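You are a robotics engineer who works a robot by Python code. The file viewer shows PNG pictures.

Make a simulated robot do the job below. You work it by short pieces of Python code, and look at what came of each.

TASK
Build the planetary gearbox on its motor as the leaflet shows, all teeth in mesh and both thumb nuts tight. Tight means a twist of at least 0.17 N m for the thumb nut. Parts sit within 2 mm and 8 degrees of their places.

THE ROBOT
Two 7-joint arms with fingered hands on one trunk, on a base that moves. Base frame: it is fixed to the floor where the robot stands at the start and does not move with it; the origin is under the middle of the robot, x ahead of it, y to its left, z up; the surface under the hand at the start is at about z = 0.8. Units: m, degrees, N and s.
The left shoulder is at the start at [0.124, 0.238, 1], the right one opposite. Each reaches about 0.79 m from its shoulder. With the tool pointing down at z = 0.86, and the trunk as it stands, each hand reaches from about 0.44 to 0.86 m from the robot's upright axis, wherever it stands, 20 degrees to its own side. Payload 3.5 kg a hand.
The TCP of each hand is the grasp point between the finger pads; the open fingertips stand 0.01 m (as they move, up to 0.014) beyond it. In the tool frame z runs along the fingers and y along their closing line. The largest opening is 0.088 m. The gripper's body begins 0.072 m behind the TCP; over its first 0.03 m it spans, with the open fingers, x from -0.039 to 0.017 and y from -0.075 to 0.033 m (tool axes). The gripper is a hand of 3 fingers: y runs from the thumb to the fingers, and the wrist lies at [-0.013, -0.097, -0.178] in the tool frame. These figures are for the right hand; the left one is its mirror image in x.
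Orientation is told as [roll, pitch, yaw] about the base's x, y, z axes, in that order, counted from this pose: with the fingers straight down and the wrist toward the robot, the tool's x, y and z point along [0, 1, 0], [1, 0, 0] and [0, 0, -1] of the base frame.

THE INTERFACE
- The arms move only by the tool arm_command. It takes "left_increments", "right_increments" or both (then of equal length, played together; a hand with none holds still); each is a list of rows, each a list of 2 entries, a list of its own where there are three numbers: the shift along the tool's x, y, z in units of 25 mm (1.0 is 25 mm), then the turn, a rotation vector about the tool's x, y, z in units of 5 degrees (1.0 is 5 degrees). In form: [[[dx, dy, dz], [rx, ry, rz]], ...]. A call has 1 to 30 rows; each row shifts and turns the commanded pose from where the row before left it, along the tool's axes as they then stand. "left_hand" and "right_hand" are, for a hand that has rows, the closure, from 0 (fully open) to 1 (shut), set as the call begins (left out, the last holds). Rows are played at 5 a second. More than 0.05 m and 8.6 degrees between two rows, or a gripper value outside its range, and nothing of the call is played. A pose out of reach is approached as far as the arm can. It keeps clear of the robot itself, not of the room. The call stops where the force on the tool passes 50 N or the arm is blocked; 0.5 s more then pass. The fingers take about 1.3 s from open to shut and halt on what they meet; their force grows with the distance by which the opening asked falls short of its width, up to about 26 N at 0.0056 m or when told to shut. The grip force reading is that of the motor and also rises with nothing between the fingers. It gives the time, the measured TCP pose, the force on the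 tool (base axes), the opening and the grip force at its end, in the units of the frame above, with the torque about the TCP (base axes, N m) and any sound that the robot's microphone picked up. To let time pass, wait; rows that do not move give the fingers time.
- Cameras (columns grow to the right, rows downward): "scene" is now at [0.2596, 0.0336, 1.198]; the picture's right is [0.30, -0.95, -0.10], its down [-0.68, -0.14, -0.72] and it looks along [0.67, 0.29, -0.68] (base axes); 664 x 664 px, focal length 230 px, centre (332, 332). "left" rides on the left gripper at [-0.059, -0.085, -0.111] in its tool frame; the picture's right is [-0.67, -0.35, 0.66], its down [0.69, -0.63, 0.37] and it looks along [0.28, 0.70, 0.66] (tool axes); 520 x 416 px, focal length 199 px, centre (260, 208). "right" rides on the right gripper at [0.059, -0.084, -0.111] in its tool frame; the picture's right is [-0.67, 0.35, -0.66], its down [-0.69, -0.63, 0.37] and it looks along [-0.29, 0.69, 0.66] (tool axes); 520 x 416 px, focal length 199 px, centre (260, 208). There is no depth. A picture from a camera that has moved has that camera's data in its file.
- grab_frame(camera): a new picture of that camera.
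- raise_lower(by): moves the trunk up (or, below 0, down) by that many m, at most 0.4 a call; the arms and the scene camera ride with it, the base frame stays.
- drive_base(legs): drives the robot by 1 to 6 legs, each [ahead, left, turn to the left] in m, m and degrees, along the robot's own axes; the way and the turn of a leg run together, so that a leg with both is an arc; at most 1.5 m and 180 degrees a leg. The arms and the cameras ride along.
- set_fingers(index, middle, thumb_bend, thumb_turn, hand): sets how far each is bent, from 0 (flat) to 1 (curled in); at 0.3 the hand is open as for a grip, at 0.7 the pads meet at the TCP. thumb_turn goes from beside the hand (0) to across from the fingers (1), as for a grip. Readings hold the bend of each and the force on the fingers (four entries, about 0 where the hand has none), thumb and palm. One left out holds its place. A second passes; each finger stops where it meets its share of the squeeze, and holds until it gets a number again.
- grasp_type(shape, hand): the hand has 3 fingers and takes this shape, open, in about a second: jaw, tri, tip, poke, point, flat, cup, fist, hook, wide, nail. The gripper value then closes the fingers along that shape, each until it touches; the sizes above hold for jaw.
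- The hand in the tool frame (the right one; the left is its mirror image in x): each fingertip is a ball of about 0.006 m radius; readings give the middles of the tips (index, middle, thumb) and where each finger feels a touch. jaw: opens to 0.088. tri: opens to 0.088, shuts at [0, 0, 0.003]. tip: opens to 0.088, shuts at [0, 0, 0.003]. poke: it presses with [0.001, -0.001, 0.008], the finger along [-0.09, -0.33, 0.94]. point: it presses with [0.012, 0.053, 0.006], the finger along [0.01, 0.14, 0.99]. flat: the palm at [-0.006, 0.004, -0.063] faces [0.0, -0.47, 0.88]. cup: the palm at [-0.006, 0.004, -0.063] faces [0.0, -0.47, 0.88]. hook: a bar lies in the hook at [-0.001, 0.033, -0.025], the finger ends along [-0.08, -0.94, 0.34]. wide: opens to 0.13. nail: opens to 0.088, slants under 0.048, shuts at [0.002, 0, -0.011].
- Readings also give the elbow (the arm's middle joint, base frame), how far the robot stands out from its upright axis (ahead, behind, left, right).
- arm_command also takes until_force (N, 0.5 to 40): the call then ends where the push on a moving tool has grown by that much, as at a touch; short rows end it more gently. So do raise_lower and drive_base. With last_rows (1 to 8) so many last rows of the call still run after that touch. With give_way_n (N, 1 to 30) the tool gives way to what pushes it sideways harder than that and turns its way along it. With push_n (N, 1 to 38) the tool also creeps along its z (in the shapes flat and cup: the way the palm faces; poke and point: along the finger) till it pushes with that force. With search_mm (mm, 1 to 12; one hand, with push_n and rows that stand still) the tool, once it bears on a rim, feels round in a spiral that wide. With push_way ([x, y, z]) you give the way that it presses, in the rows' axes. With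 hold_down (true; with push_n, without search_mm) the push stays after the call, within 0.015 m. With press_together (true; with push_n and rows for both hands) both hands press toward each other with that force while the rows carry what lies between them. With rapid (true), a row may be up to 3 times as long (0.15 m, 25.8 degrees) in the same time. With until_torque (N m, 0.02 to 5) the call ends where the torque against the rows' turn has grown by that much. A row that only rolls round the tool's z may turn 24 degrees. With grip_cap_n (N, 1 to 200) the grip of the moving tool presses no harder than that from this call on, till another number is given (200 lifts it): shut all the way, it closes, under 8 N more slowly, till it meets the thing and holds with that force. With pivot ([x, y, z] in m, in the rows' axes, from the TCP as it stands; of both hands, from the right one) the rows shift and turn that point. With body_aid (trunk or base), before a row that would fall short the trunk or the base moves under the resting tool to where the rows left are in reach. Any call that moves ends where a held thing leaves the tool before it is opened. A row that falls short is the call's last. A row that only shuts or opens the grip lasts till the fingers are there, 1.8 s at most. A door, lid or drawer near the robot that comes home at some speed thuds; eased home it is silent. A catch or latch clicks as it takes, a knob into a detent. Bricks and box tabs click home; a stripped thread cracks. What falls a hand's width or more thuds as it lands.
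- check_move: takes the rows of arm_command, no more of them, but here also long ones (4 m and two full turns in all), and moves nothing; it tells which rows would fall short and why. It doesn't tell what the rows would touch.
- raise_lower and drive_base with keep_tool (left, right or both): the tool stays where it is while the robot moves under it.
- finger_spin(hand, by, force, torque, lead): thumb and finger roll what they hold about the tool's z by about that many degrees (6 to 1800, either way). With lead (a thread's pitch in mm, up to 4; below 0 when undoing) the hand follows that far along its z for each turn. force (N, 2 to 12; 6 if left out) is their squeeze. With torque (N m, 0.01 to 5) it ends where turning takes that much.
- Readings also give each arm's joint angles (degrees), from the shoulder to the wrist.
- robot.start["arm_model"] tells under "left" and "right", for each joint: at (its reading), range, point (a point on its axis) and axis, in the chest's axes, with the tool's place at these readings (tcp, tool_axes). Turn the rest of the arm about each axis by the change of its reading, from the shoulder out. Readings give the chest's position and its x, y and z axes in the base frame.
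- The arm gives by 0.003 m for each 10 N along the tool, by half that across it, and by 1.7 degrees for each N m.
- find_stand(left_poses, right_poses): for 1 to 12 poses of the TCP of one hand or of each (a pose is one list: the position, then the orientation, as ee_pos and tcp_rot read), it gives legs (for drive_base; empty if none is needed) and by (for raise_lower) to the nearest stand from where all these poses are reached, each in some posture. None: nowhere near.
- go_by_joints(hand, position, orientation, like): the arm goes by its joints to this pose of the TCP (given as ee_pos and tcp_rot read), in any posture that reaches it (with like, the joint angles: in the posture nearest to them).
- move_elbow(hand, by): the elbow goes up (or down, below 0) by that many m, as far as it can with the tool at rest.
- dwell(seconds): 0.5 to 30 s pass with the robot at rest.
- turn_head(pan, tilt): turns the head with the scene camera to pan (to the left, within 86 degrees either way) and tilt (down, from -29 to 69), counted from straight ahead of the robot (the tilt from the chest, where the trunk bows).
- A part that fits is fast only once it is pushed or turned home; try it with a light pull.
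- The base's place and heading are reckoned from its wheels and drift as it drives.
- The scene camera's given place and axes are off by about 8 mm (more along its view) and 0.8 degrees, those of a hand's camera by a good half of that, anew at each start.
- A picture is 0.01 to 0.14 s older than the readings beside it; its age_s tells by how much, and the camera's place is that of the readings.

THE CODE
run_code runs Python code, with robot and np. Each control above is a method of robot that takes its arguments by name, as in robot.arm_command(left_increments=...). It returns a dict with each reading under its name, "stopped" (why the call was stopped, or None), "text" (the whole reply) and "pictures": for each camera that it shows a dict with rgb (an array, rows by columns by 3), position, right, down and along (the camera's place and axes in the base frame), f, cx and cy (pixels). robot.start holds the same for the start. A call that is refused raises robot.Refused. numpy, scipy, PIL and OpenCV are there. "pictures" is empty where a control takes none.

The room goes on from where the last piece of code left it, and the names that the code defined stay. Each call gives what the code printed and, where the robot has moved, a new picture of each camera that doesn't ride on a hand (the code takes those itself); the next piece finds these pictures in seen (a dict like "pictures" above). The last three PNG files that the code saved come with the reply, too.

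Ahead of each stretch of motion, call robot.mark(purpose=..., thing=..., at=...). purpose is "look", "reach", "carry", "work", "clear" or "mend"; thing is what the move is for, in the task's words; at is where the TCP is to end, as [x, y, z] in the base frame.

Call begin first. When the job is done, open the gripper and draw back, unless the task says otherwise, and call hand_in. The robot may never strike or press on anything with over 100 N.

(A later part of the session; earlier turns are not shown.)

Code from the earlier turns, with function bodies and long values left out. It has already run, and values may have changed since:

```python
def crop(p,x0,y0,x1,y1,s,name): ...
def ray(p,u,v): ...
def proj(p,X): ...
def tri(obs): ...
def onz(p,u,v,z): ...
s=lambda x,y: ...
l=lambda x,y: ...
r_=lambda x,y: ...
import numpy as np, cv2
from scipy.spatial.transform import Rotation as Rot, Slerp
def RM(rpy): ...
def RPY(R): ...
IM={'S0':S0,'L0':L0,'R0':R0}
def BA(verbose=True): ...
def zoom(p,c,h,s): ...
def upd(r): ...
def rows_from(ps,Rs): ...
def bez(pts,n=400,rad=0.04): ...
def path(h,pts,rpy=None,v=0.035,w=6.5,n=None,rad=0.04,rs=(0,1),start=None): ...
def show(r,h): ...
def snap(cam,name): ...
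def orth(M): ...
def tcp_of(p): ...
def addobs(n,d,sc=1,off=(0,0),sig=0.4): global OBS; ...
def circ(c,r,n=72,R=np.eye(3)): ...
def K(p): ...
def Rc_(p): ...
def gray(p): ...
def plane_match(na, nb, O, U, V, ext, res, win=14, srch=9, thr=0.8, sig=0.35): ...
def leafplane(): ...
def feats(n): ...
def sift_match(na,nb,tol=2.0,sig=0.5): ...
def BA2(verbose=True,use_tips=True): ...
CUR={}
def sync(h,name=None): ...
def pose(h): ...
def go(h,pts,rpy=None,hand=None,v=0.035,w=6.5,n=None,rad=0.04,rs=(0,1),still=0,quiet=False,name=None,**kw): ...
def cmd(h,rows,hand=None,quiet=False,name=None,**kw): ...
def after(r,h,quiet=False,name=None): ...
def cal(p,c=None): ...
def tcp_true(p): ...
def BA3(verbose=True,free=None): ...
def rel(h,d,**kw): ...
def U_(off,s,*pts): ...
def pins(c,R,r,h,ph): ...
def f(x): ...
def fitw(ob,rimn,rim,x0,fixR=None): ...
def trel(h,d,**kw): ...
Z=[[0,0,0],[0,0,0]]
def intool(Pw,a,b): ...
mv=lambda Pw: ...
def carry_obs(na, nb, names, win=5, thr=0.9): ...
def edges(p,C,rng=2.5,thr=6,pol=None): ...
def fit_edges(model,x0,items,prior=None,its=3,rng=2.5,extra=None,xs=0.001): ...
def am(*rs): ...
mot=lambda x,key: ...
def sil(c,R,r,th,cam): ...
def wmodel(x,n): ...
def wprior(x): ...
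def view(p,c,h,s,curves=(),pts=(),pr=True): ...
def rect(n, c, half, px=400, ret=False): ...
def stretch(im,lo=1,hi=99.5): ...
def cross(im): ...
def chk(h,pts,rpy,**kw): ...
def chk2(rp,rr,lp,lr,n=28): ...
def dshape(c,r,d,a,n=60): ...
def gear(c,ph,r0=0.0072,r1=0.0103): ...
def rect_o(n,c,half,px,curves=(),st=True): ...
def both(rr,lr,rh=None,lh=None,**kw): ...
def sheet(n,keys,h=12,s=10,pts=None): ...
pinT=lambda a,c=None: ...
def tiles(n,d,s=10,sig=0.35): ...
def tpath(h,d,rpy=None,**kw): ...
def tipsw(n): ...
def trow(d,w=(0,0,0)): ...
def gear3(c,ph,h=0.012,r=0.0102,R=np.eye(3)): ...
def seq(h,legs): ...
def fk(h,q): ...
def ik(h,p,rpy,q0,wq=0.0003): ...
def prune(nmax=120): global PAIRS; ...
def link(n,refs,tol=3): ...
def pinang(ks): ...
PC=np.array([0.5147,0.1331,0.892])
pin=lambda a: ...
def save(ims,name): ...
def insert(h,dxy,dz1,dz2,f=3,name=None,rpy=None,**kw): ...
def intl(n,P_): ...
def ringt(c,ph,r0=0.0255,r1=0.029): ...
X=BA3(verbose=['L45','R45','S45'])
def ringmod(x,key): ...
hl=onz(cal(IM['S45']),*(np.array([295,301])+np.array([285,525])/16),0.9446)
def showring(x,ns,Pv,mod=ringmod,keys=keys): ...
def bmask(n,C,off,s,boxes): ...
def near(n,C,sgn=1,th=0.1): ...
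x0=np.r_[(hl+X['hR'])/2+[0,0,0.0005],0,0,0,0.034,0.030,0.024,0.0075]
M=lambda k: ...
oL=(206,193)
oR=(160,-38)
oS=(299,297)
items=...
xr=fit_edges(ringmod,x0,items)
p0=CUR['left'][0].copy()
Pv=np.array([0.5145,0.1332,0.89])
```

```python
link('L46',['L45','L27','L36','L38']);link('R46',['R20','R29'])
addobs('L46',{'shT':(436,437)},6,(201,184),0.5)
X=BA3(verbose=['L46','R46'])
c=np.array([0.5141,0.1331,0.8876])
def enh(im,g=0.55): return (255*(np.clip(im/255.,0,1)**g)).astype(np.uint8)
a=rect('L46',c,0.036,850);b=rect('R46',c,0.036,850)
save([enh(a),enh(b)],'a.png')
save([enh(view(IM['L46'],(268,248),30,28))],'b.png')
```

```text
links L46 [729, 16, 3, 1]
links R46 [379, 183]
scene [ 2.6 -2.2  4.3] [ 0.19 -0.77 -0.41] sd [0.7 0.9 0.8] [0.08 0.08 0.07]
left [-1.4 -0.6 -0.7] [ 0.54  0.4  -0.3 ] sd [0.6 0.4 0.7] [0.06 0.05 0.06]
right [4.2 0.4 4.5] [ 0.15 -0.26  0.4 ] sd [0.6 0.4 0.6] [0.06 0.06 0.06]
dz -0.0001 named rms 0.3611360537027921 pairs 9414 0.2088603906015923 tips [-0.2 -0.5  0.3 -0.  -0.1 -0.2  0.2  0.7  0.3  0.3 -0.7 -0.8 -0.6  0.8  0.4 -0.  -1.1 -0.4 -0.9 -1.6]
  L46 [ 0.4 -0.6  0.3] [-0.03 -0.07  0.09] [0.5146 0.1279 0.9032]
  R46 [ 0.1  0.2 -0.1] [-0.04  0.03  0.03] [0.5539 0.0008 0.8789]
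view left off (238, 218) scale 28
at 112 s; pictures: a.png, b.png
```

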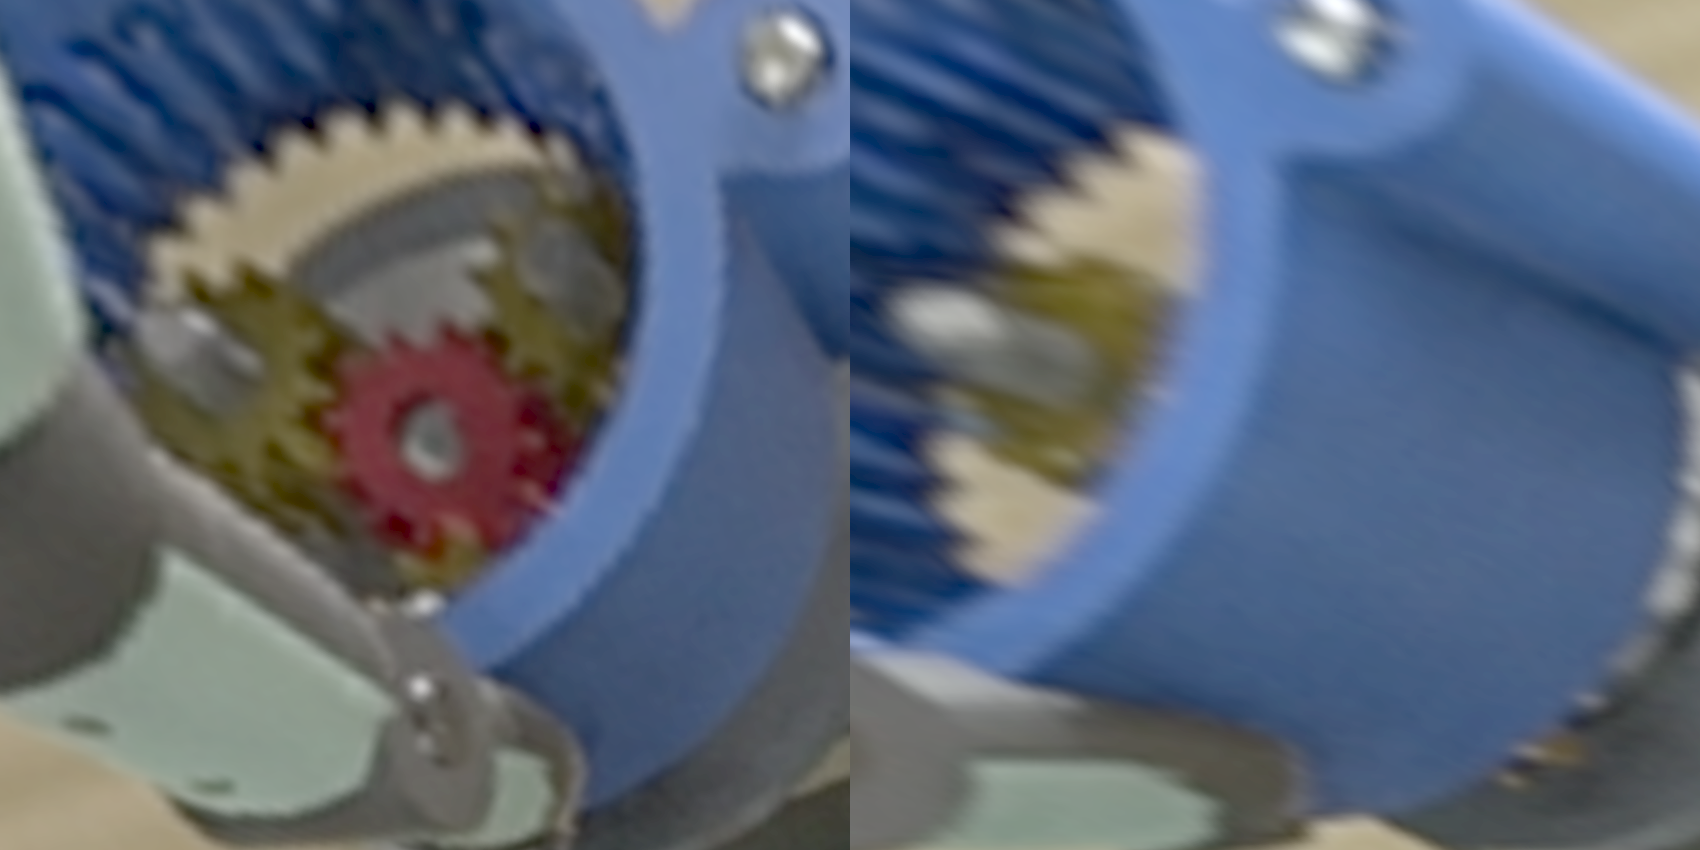

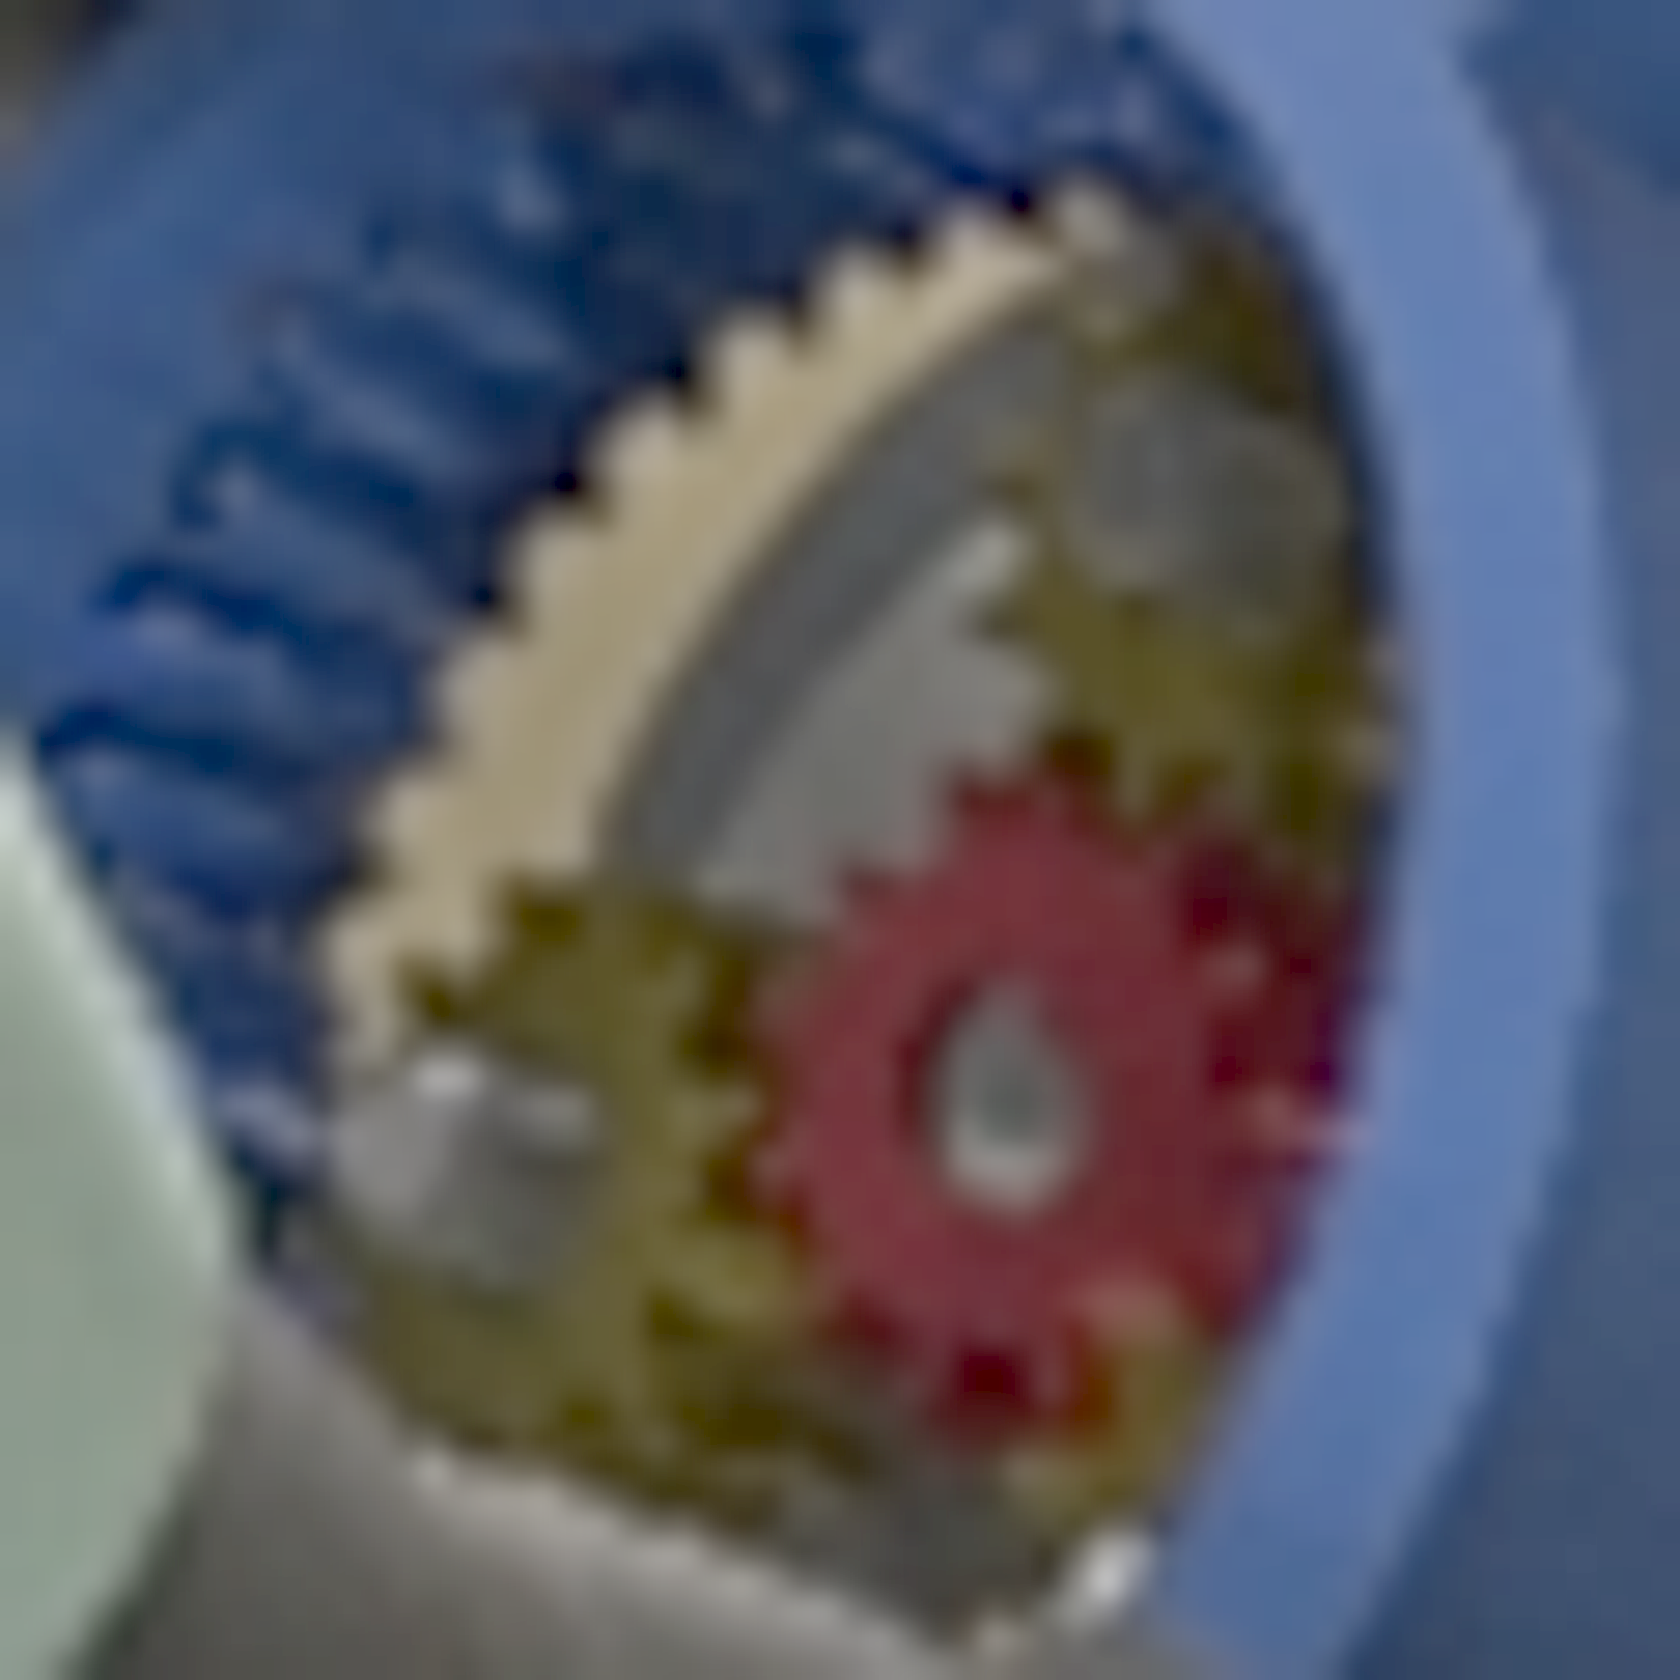

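```python
p0=CUR['left'][0].copy()
robot.mark(purpose="work",thing="blue ring gear",at=(p0+[0,0,-0.015]).tolist())
rows=[trow([0,0,0],[0,0,a]) for a in (0.8,0.7,0,-1.3,-1.3,1.3,1.3,-0.8,-0.7)]+[Z]*2
r=cmd('left',rows,name='L47',push_n=5)
sync('right','R47');snap('scene','S47')
print(CUR['left'][0]-p0)
save([view(IM['L47'],Pv,70,6),view(IM['R47'],Pv,70,6)],'w.png')
```

```text
left t 114.2 stop: None | cam-tcp [0.5145 0.1283 0.9017] [ 0.2  0.3 12.7] read [0.5159, 0.1277, 0.9013] [0.3, 0.4, 12.7]
   F [0.9, -1.3, 4.1] M [-0.02, 0.07, 0.03] w 0.053 grip 11.5 ff [5.5, 5.9, 0.0, 0.1, 10.9, 0.0] tips [[-0.0042, 0.0327, 0.0038], [0.0091, 0.0345, 0.003], [-0.0001, -0.0345, 0.0026]] q [147.2, 63.6, -115.1, 127.2, 100.4, -80.9, 129.8]
   > left_mean force: [0.36, -0.32, 4.25]
   > left_touch: [[-0.0041, 0.0321, 0.0029], [0.0082, 0.0339, 0.0037], [-0.0008, -0.0337, 0.0015]]
   > right_mean force: [-0.21, 0.05, 0.07]
   > left joints allow a turn about the tool's z of: [140.0, -80.0]
[ 0.0004 -0.0001 -0.0011]
view left off (200, 184) scale 6
view right off (125, 8) scale 6
at 114 s; pictures: scene, w.png
```

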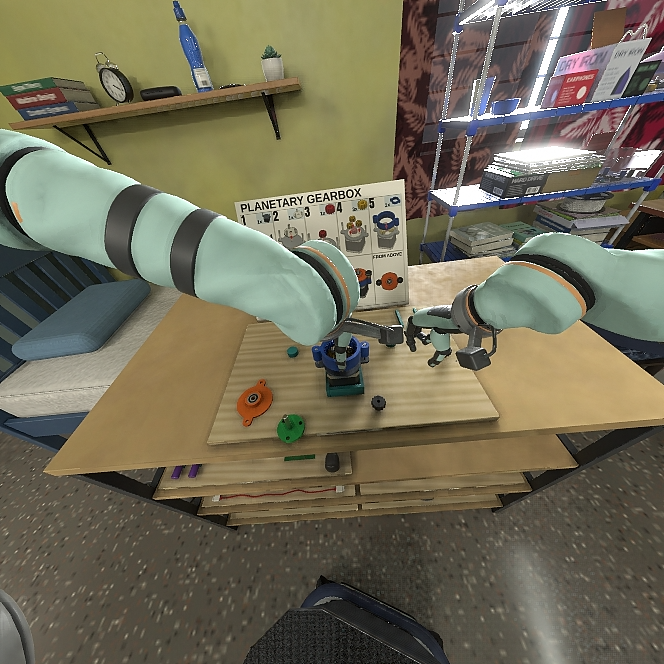

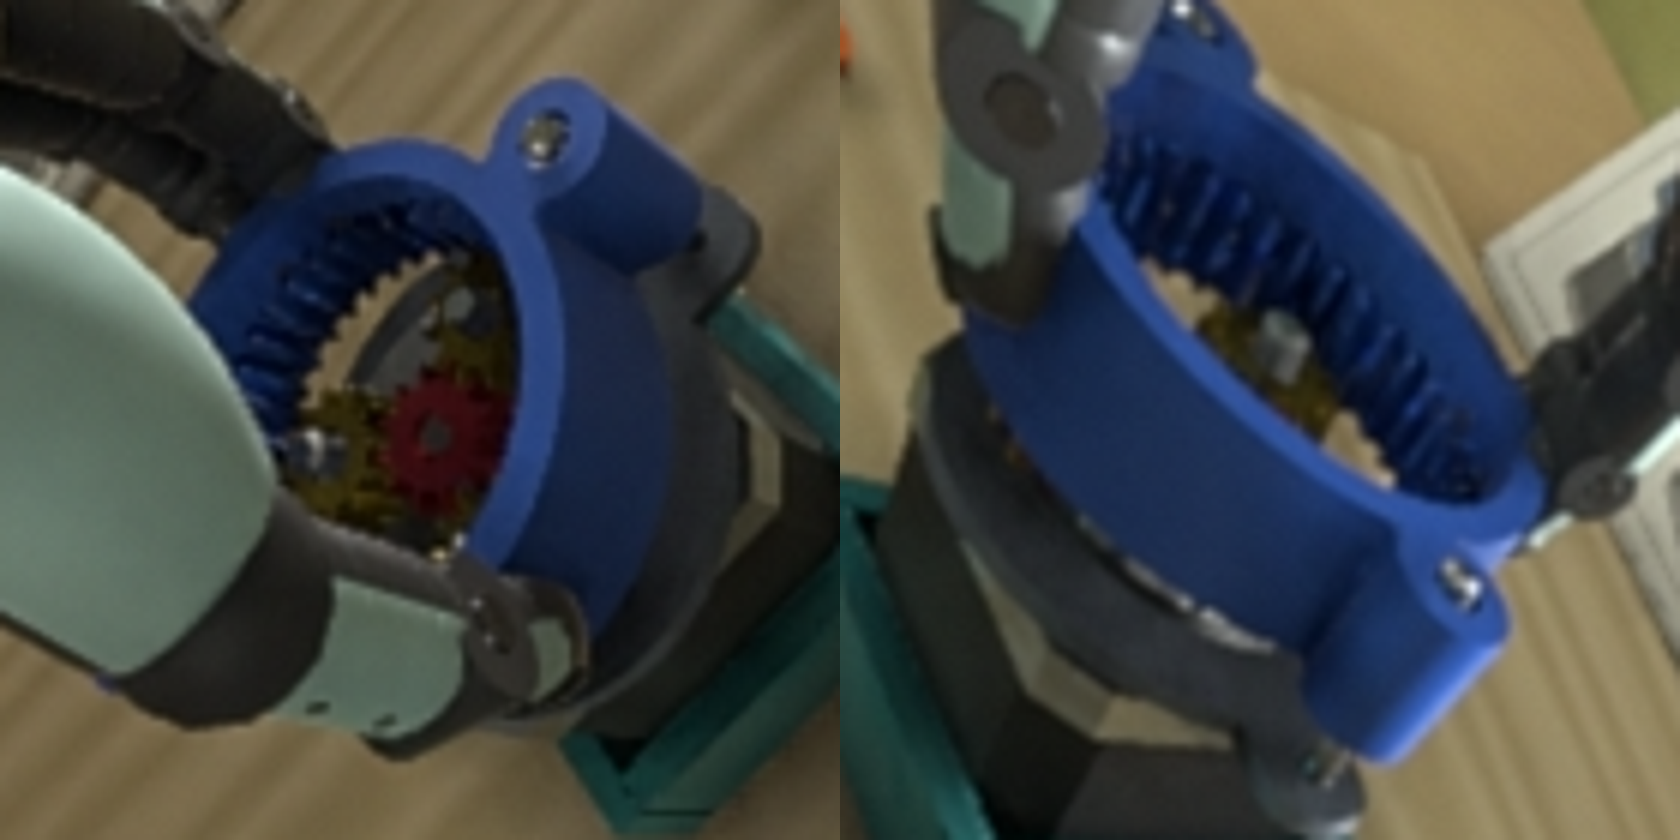

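```python
p0=CUR['left'][0].copy()
robot.mark(purpose="work",thing="blue ring gear",at=(p0+[0,0,-0.014]).tolist())
rows=[trow([0,0,0],[0,0,-1.0])]*2+[trow([0,0,-0.0015])]*2+[trow([0,0,0],[0,0,1.8])]*2+[trow([0,0,0.0015])]*2+[Z]*2
r=cmd('left',rows,name='L48')
sync('right','R48');snap('scene','S48')
print(CUR['left'][0]-p0)
save([view(IM['L48'],Pv,70,6),view(IM['R48'],Pv,70,6)],'w.png')
```

```text
left t 116.4 stop: None | cam-tcp [0.5154 0.1282 0.9031] [-0.1 -0.1 11.4] read [0.5163, 0.1275, 0.9018] [0.0, -0.2, 11.2]
   F [-1.0, 0.2, 4.9] M [-0.03, 0.09, 0.11] w 0.0535 grip 12.1 ff [4.8, 5.5, 0.1, 0.1, 11.0, 0.1] tips [[-0.0039, 0.0313, 0.0034], [0.0091, 0.0345, 0.003], [-0.0007, -0.0343, 0.003]] q [146.7, 64.3, -114.7, 127.7, 99.0, -80.3, 128.7]
   > left_mean force: [-0.31, 0.36, 4.41]
   > left_touch: [[-0.0031, 0.032, 0.0031], [0.0091, 0.0329, 0.0036], [-0.0013, -0.0343, 0.0036]]
   > right_mean force: [-0.1, 0.07, 0.04]
   > left joints allow a turn about the tool's z of: [140.0, -80.0]
[ 0.0009 -0.0001  0.0014]
view left off (201, 186) scale 6
view right off (125, 8) scale 6
at 116 s; pictures: scene, w.png
```

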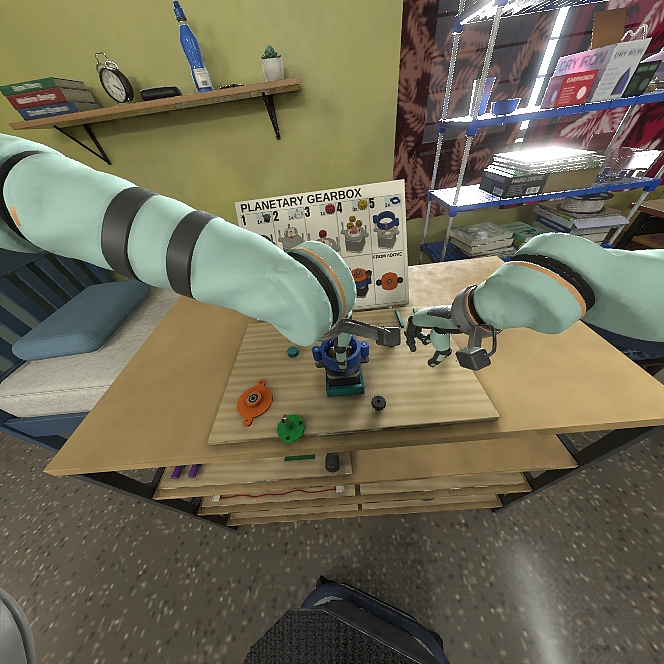

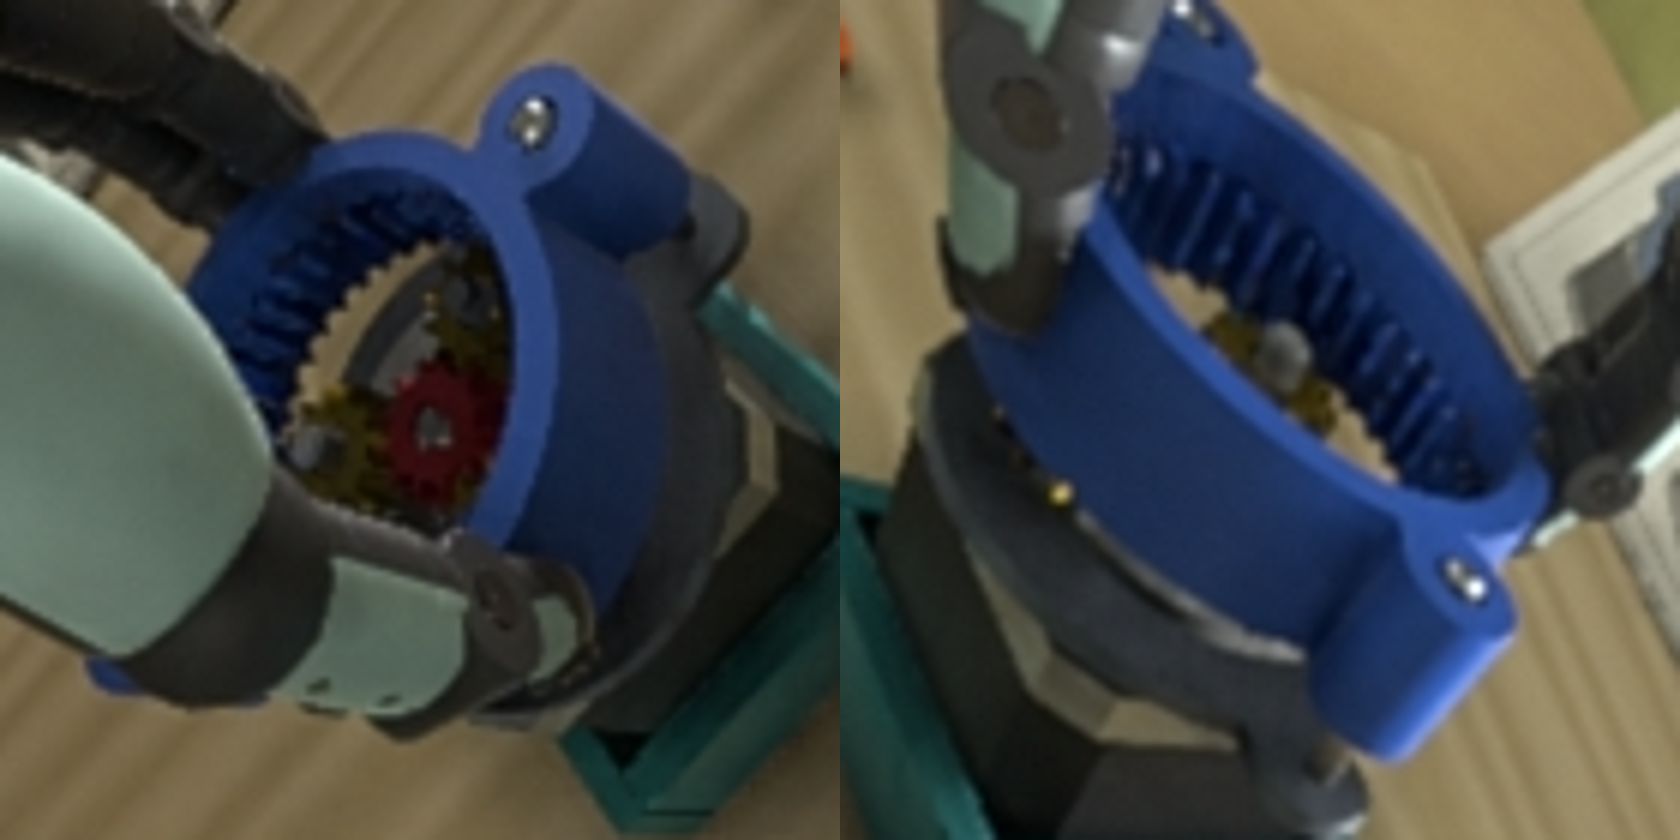

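```python
link('L47',['L45','L46']);link('L48',['L45','L46','L47','L27']);link('R47',['R20','R29']);link('R48',['R20','R29'])
link('S48',['S40','S45']);link('S46',['S40','S45'])
addobs('L48',{'shT':(431,427)},6,(201,186),0.5);addobs('L47',{'shT':(435,433)},6,(200,184),0.5)
X=BA3(verbose=['L46','L47','L48','R48'])
def ringfit(i,x0):
    L,R_,S='L%d'%i,'R%d'%i,'S%d'%i
    M=lambda k:ringmod(x0,k)
    def angm(k,rng_):
        C=M(k);d=C-C.mean(0);a=np.degrees(np.arctan2(d[:,1],d[:,0]));m=np.zeros(len(C),bool)
        for lo,hi in rng_: m|=((a-lo)%360)<(hi-lo)
        return m
    items=[(L,'to',angm('to',[(-50,-20),(-140,-90)]),None),(L,'ti',angm('ti',[(-150,-30)]),None),(L,'bo',angm('bo',[(-150,-95)]),None),
    (L,'tR',angm('tR',[(-200,30)]),None),
    (R_,'bo',angm('bo',[(-170,-90)]),None),(R_,'to',angm('to',[(30,90),(-150,-90)]),None),(R_,'ti',angm('ti',[(-150,-80)]),None),(R_,'bR',near(R_,M('bR'),1,0.2),None)]
    pr=lambda x:(x[6:]-xr[6:])/0.0001
    return fit_edges(ringmod,x0,items,prior=pr)
x1=xr.copy();x1[:3]=[0.5144,0.1327,0.910];x1[3:5]=0
for i in (46,47,48):
    xx=ringfit(i,x1);print(i,np.round(xx[:3],4),'bottom',round(xx[2]-xx[8],4),'tilt/yaw',np.round(np.degrees(xx[3:6]/0.04),2))
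save(showring(xx,[('L48',60,7),('R48',65,7)],xx[:3]-[0,0,0.012]),'a.png')
pp=pin(74)
save([enh(view(IM[n],np.r_[pp[:2],0.889],22,10)) for n in ('R45','R46','R47','R48')],'b.png')
```

```text
links L47 [705, 297]
links L48 [719, 814, 776, 23]
links R47 [357, 174]
links R48 [381, 180]
links S48 [69, 0]
links S46 [101, 0]
scene [ 2.6 -2.1  4.4] [ 0.2  -0.77 -0.4 ] sd [0.7 0.9 0.8] [0.08 0.08 0.07]
left [-1.3 -0.6 -0.7] [ 0.53  0.39 -0.28] sd [0.6 0.4 0.7] [0.06 0.05 0.06]
right [4.1 0.4 4.5] [ 0.16 -0.25  0.41] sd [0.6 0.4 0.6] [0.06 0.06 0.06]
dz -0.0002 named rms 0.360702161181915 pairs 10687 0.20400663133425478 tips [-0.3 -0.4  0.2  0.  -0.1 -0.2  0.2  0.7  0.3  0.3 -0.7 -0.8 -0.6  0.8  0.3  0.  -1.1 -0.4 -1.1 -1.6]
  L46 [ 0.7 -0.6  0.7] [-0.04  0.02  0.09] [0.5147 0.1279 0.9035]
  L47 [ 0.2 -0.7  0. ] [0.07 0.06 0.1 ] [0.5144 0.1278 0.9017]
  L48 [-0.4 -0.1 -0.7] [-0.04  0.03 -0.08] [0.515  0.1279 0.9024]
  R48 [0.  0.3 1.1] [ 0.02 -0.03 -0.1 ] [0.554  0.001  0.8791]
   L46 to n 16 med -0.01 mad 0.11
   L46 ti n 24 med -0.01 mad 0.1
   L46 bo n 10 med -0.07 mad 0.07
   L46 tR n 23 med -0.08 mad 0.18
   R46 bo n 12 med 0.27 mad 0.28
   R46 to n 23 med 0.01 mad 0.09
   R46 ti n 14 med 0.0 mad 0.37
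   R46 bR n 14 med 0.2 mad 0.2
46 [0.5135 0.1317 0.9106] bottom 0.8875 tilt/yaw [ 0.4   1.35 -0.93]
   L47 to n 16 med -0.05 mad 0.15
   L47 ti n 23 med -0.01 mad 0.13
   L47 bo n 4 med -0.02 mad 0.02
   L47 tR n 23 med -0.1 mad 0.16
   R47 bo n 10 med 0.36 mad 0.55
   R47 to n 24 med 0.02 mad 0.12
   R47 ti n 14 med 0.05 mad 0.21
   R47 bR n 15 med 0.55 mad 0.55
47 [0.5132 0.132  0.9099] bottom 0.8868 tilt/yaw [ 0.08  2.24 -1.13]
   L48 to n 16 med -0.18 mad 0.23
   L48 ti n 24 med -0.01 mad 0.09
   L48 bo n 3 med 0.06 mad 0.06
   L48 tR n 23 med -0.11 mad 0.2
   R48 bo n 11 med 0.38 mad 0.38
   R48 to n 24 med -0.0 mad 0.1
   R48 ti n 14 med 0.25 mad 0.36
   R48 bR n 13 med 0.59 mad 0.59
48 [0.5132 0.1324 0.9107] bottom 0.8876 tilt/yaw [-0.25  1.54 -0.89]
view left off (205, 194) scale 7
view right off (133, 5) scale 7
view right off (177, 47) scale 10
view right off (177, 47) scale 10
view right off (177, 47) scale 10
view right off (177, 47) scale 10
at 116 s; pictures: a.png, b.png
```

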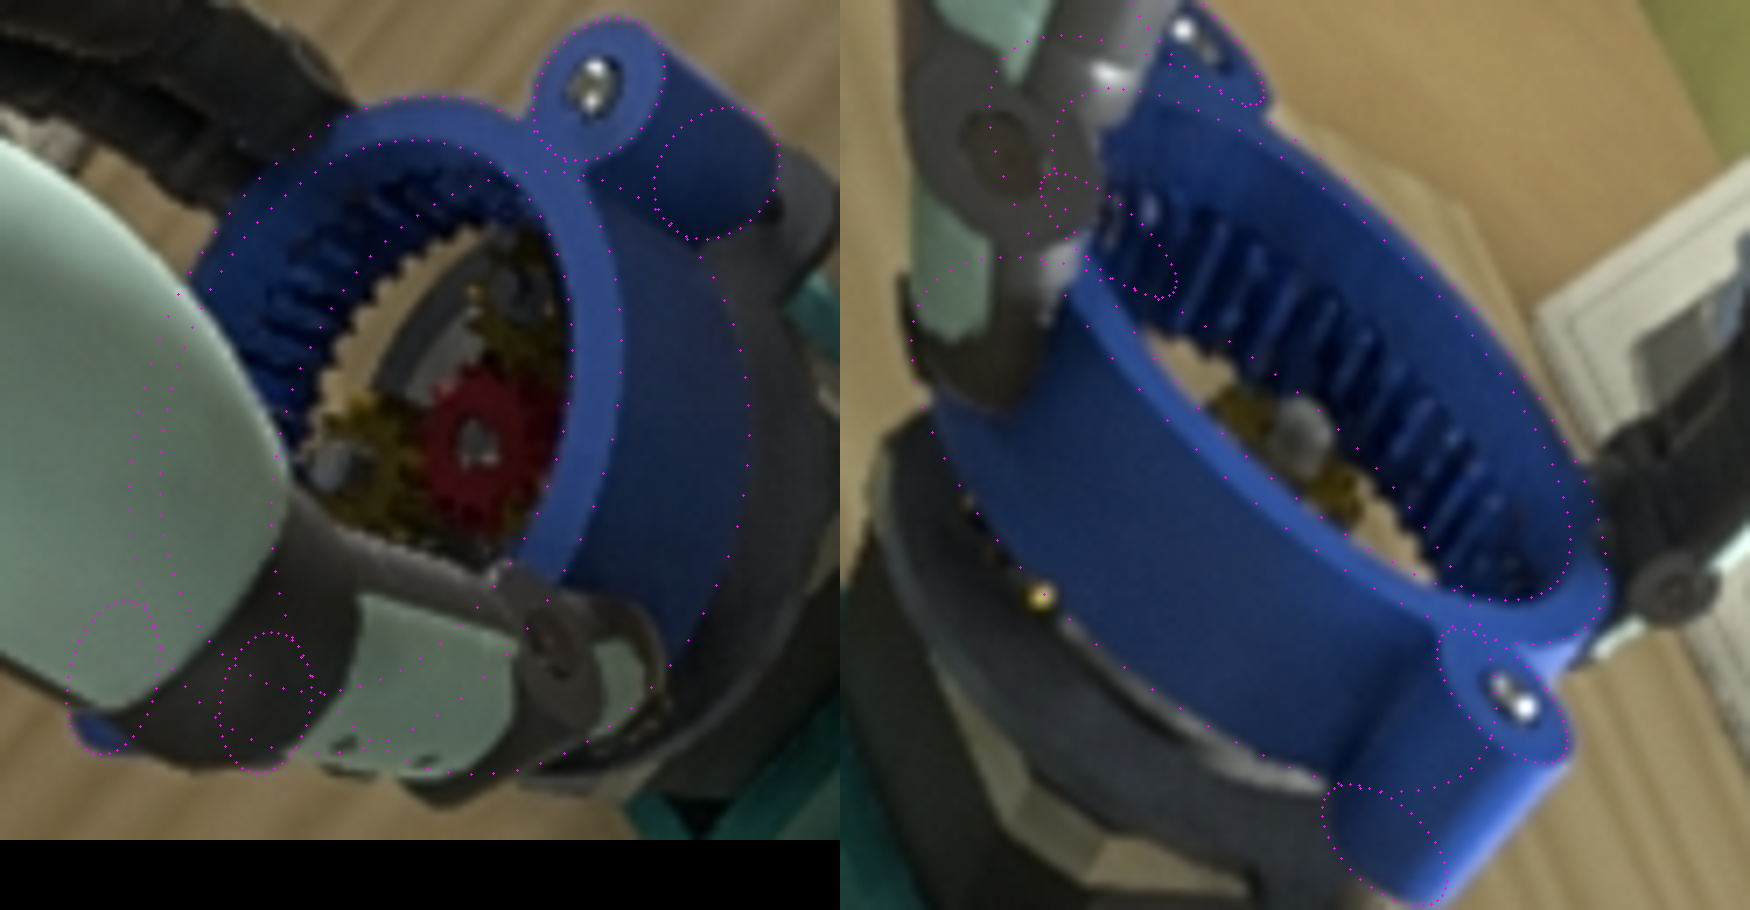

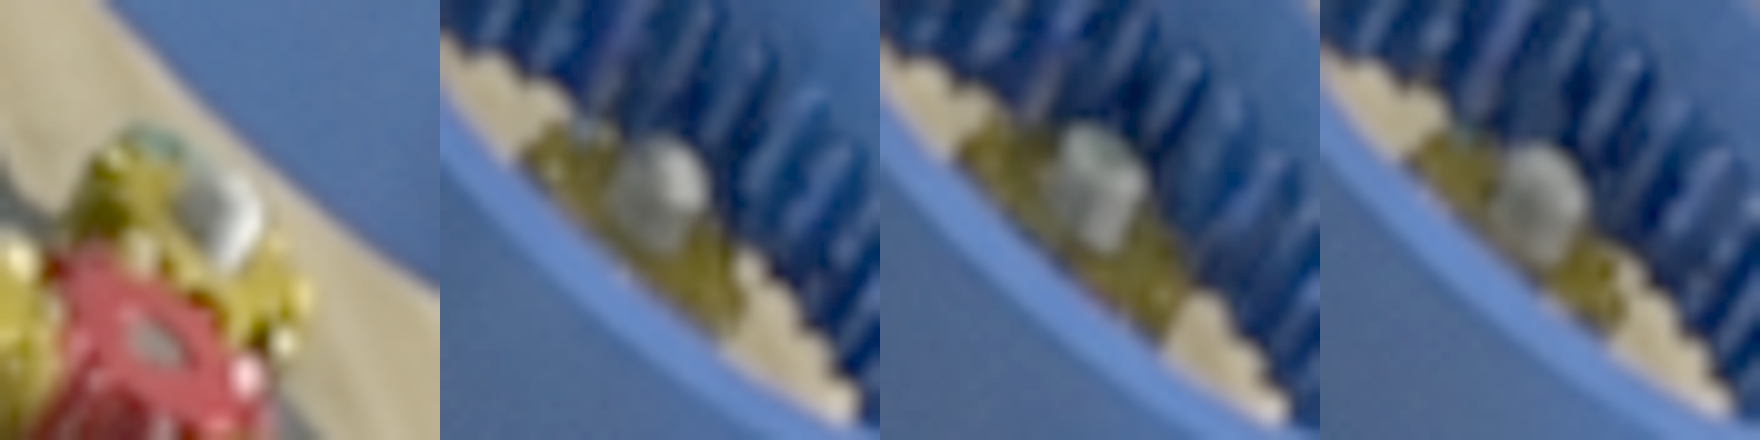

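```python
def pinm(a): 
    p=pin(a);return [circ(np.r_[p[:2],0.8876],0.003,16),circ(np.r_[p[:2],0.892],0.003,16),gear(np.r_[p[:2],0.8876],12)]
cur=sum([pinm(a) for a in (74,-47,-166.5)],[])+[gear(np.array([0.5141,0.1331,0.8876]),-62),circ(np.array([0.5141,0.1331,0.872]),0.034,72),circ(np.array([0.5141,0.1331,0.8755]),0.024,72)]
print(PC)
c=np.array([0.5141,0.1331,0.884])
save([enh(view(IM[n],c,45,10,cur),0.7) for n in ('R45','R48')],'a.png')
save([enh(view(IM[n],c+[0,0,0.004],30,15,cur),0.6) for n in ('L46','L48')],'b.png')
save([enh(view(IM[n],c,25,18,cur),0.6) for n in ('S45','S48')],'c.png')
```

```text
[0.5147 0.1331 0.892 ]
view right off (146, 40) scale 10
view right off (146, 40) scale 10
view left off (243, 226) scale 15
view left off (242, 227) scale 15
view scene off (316, 332) scale 18
view scene off (316, 332) scale 18
at 116 s; pictures: a.png, b.png, c.png
```

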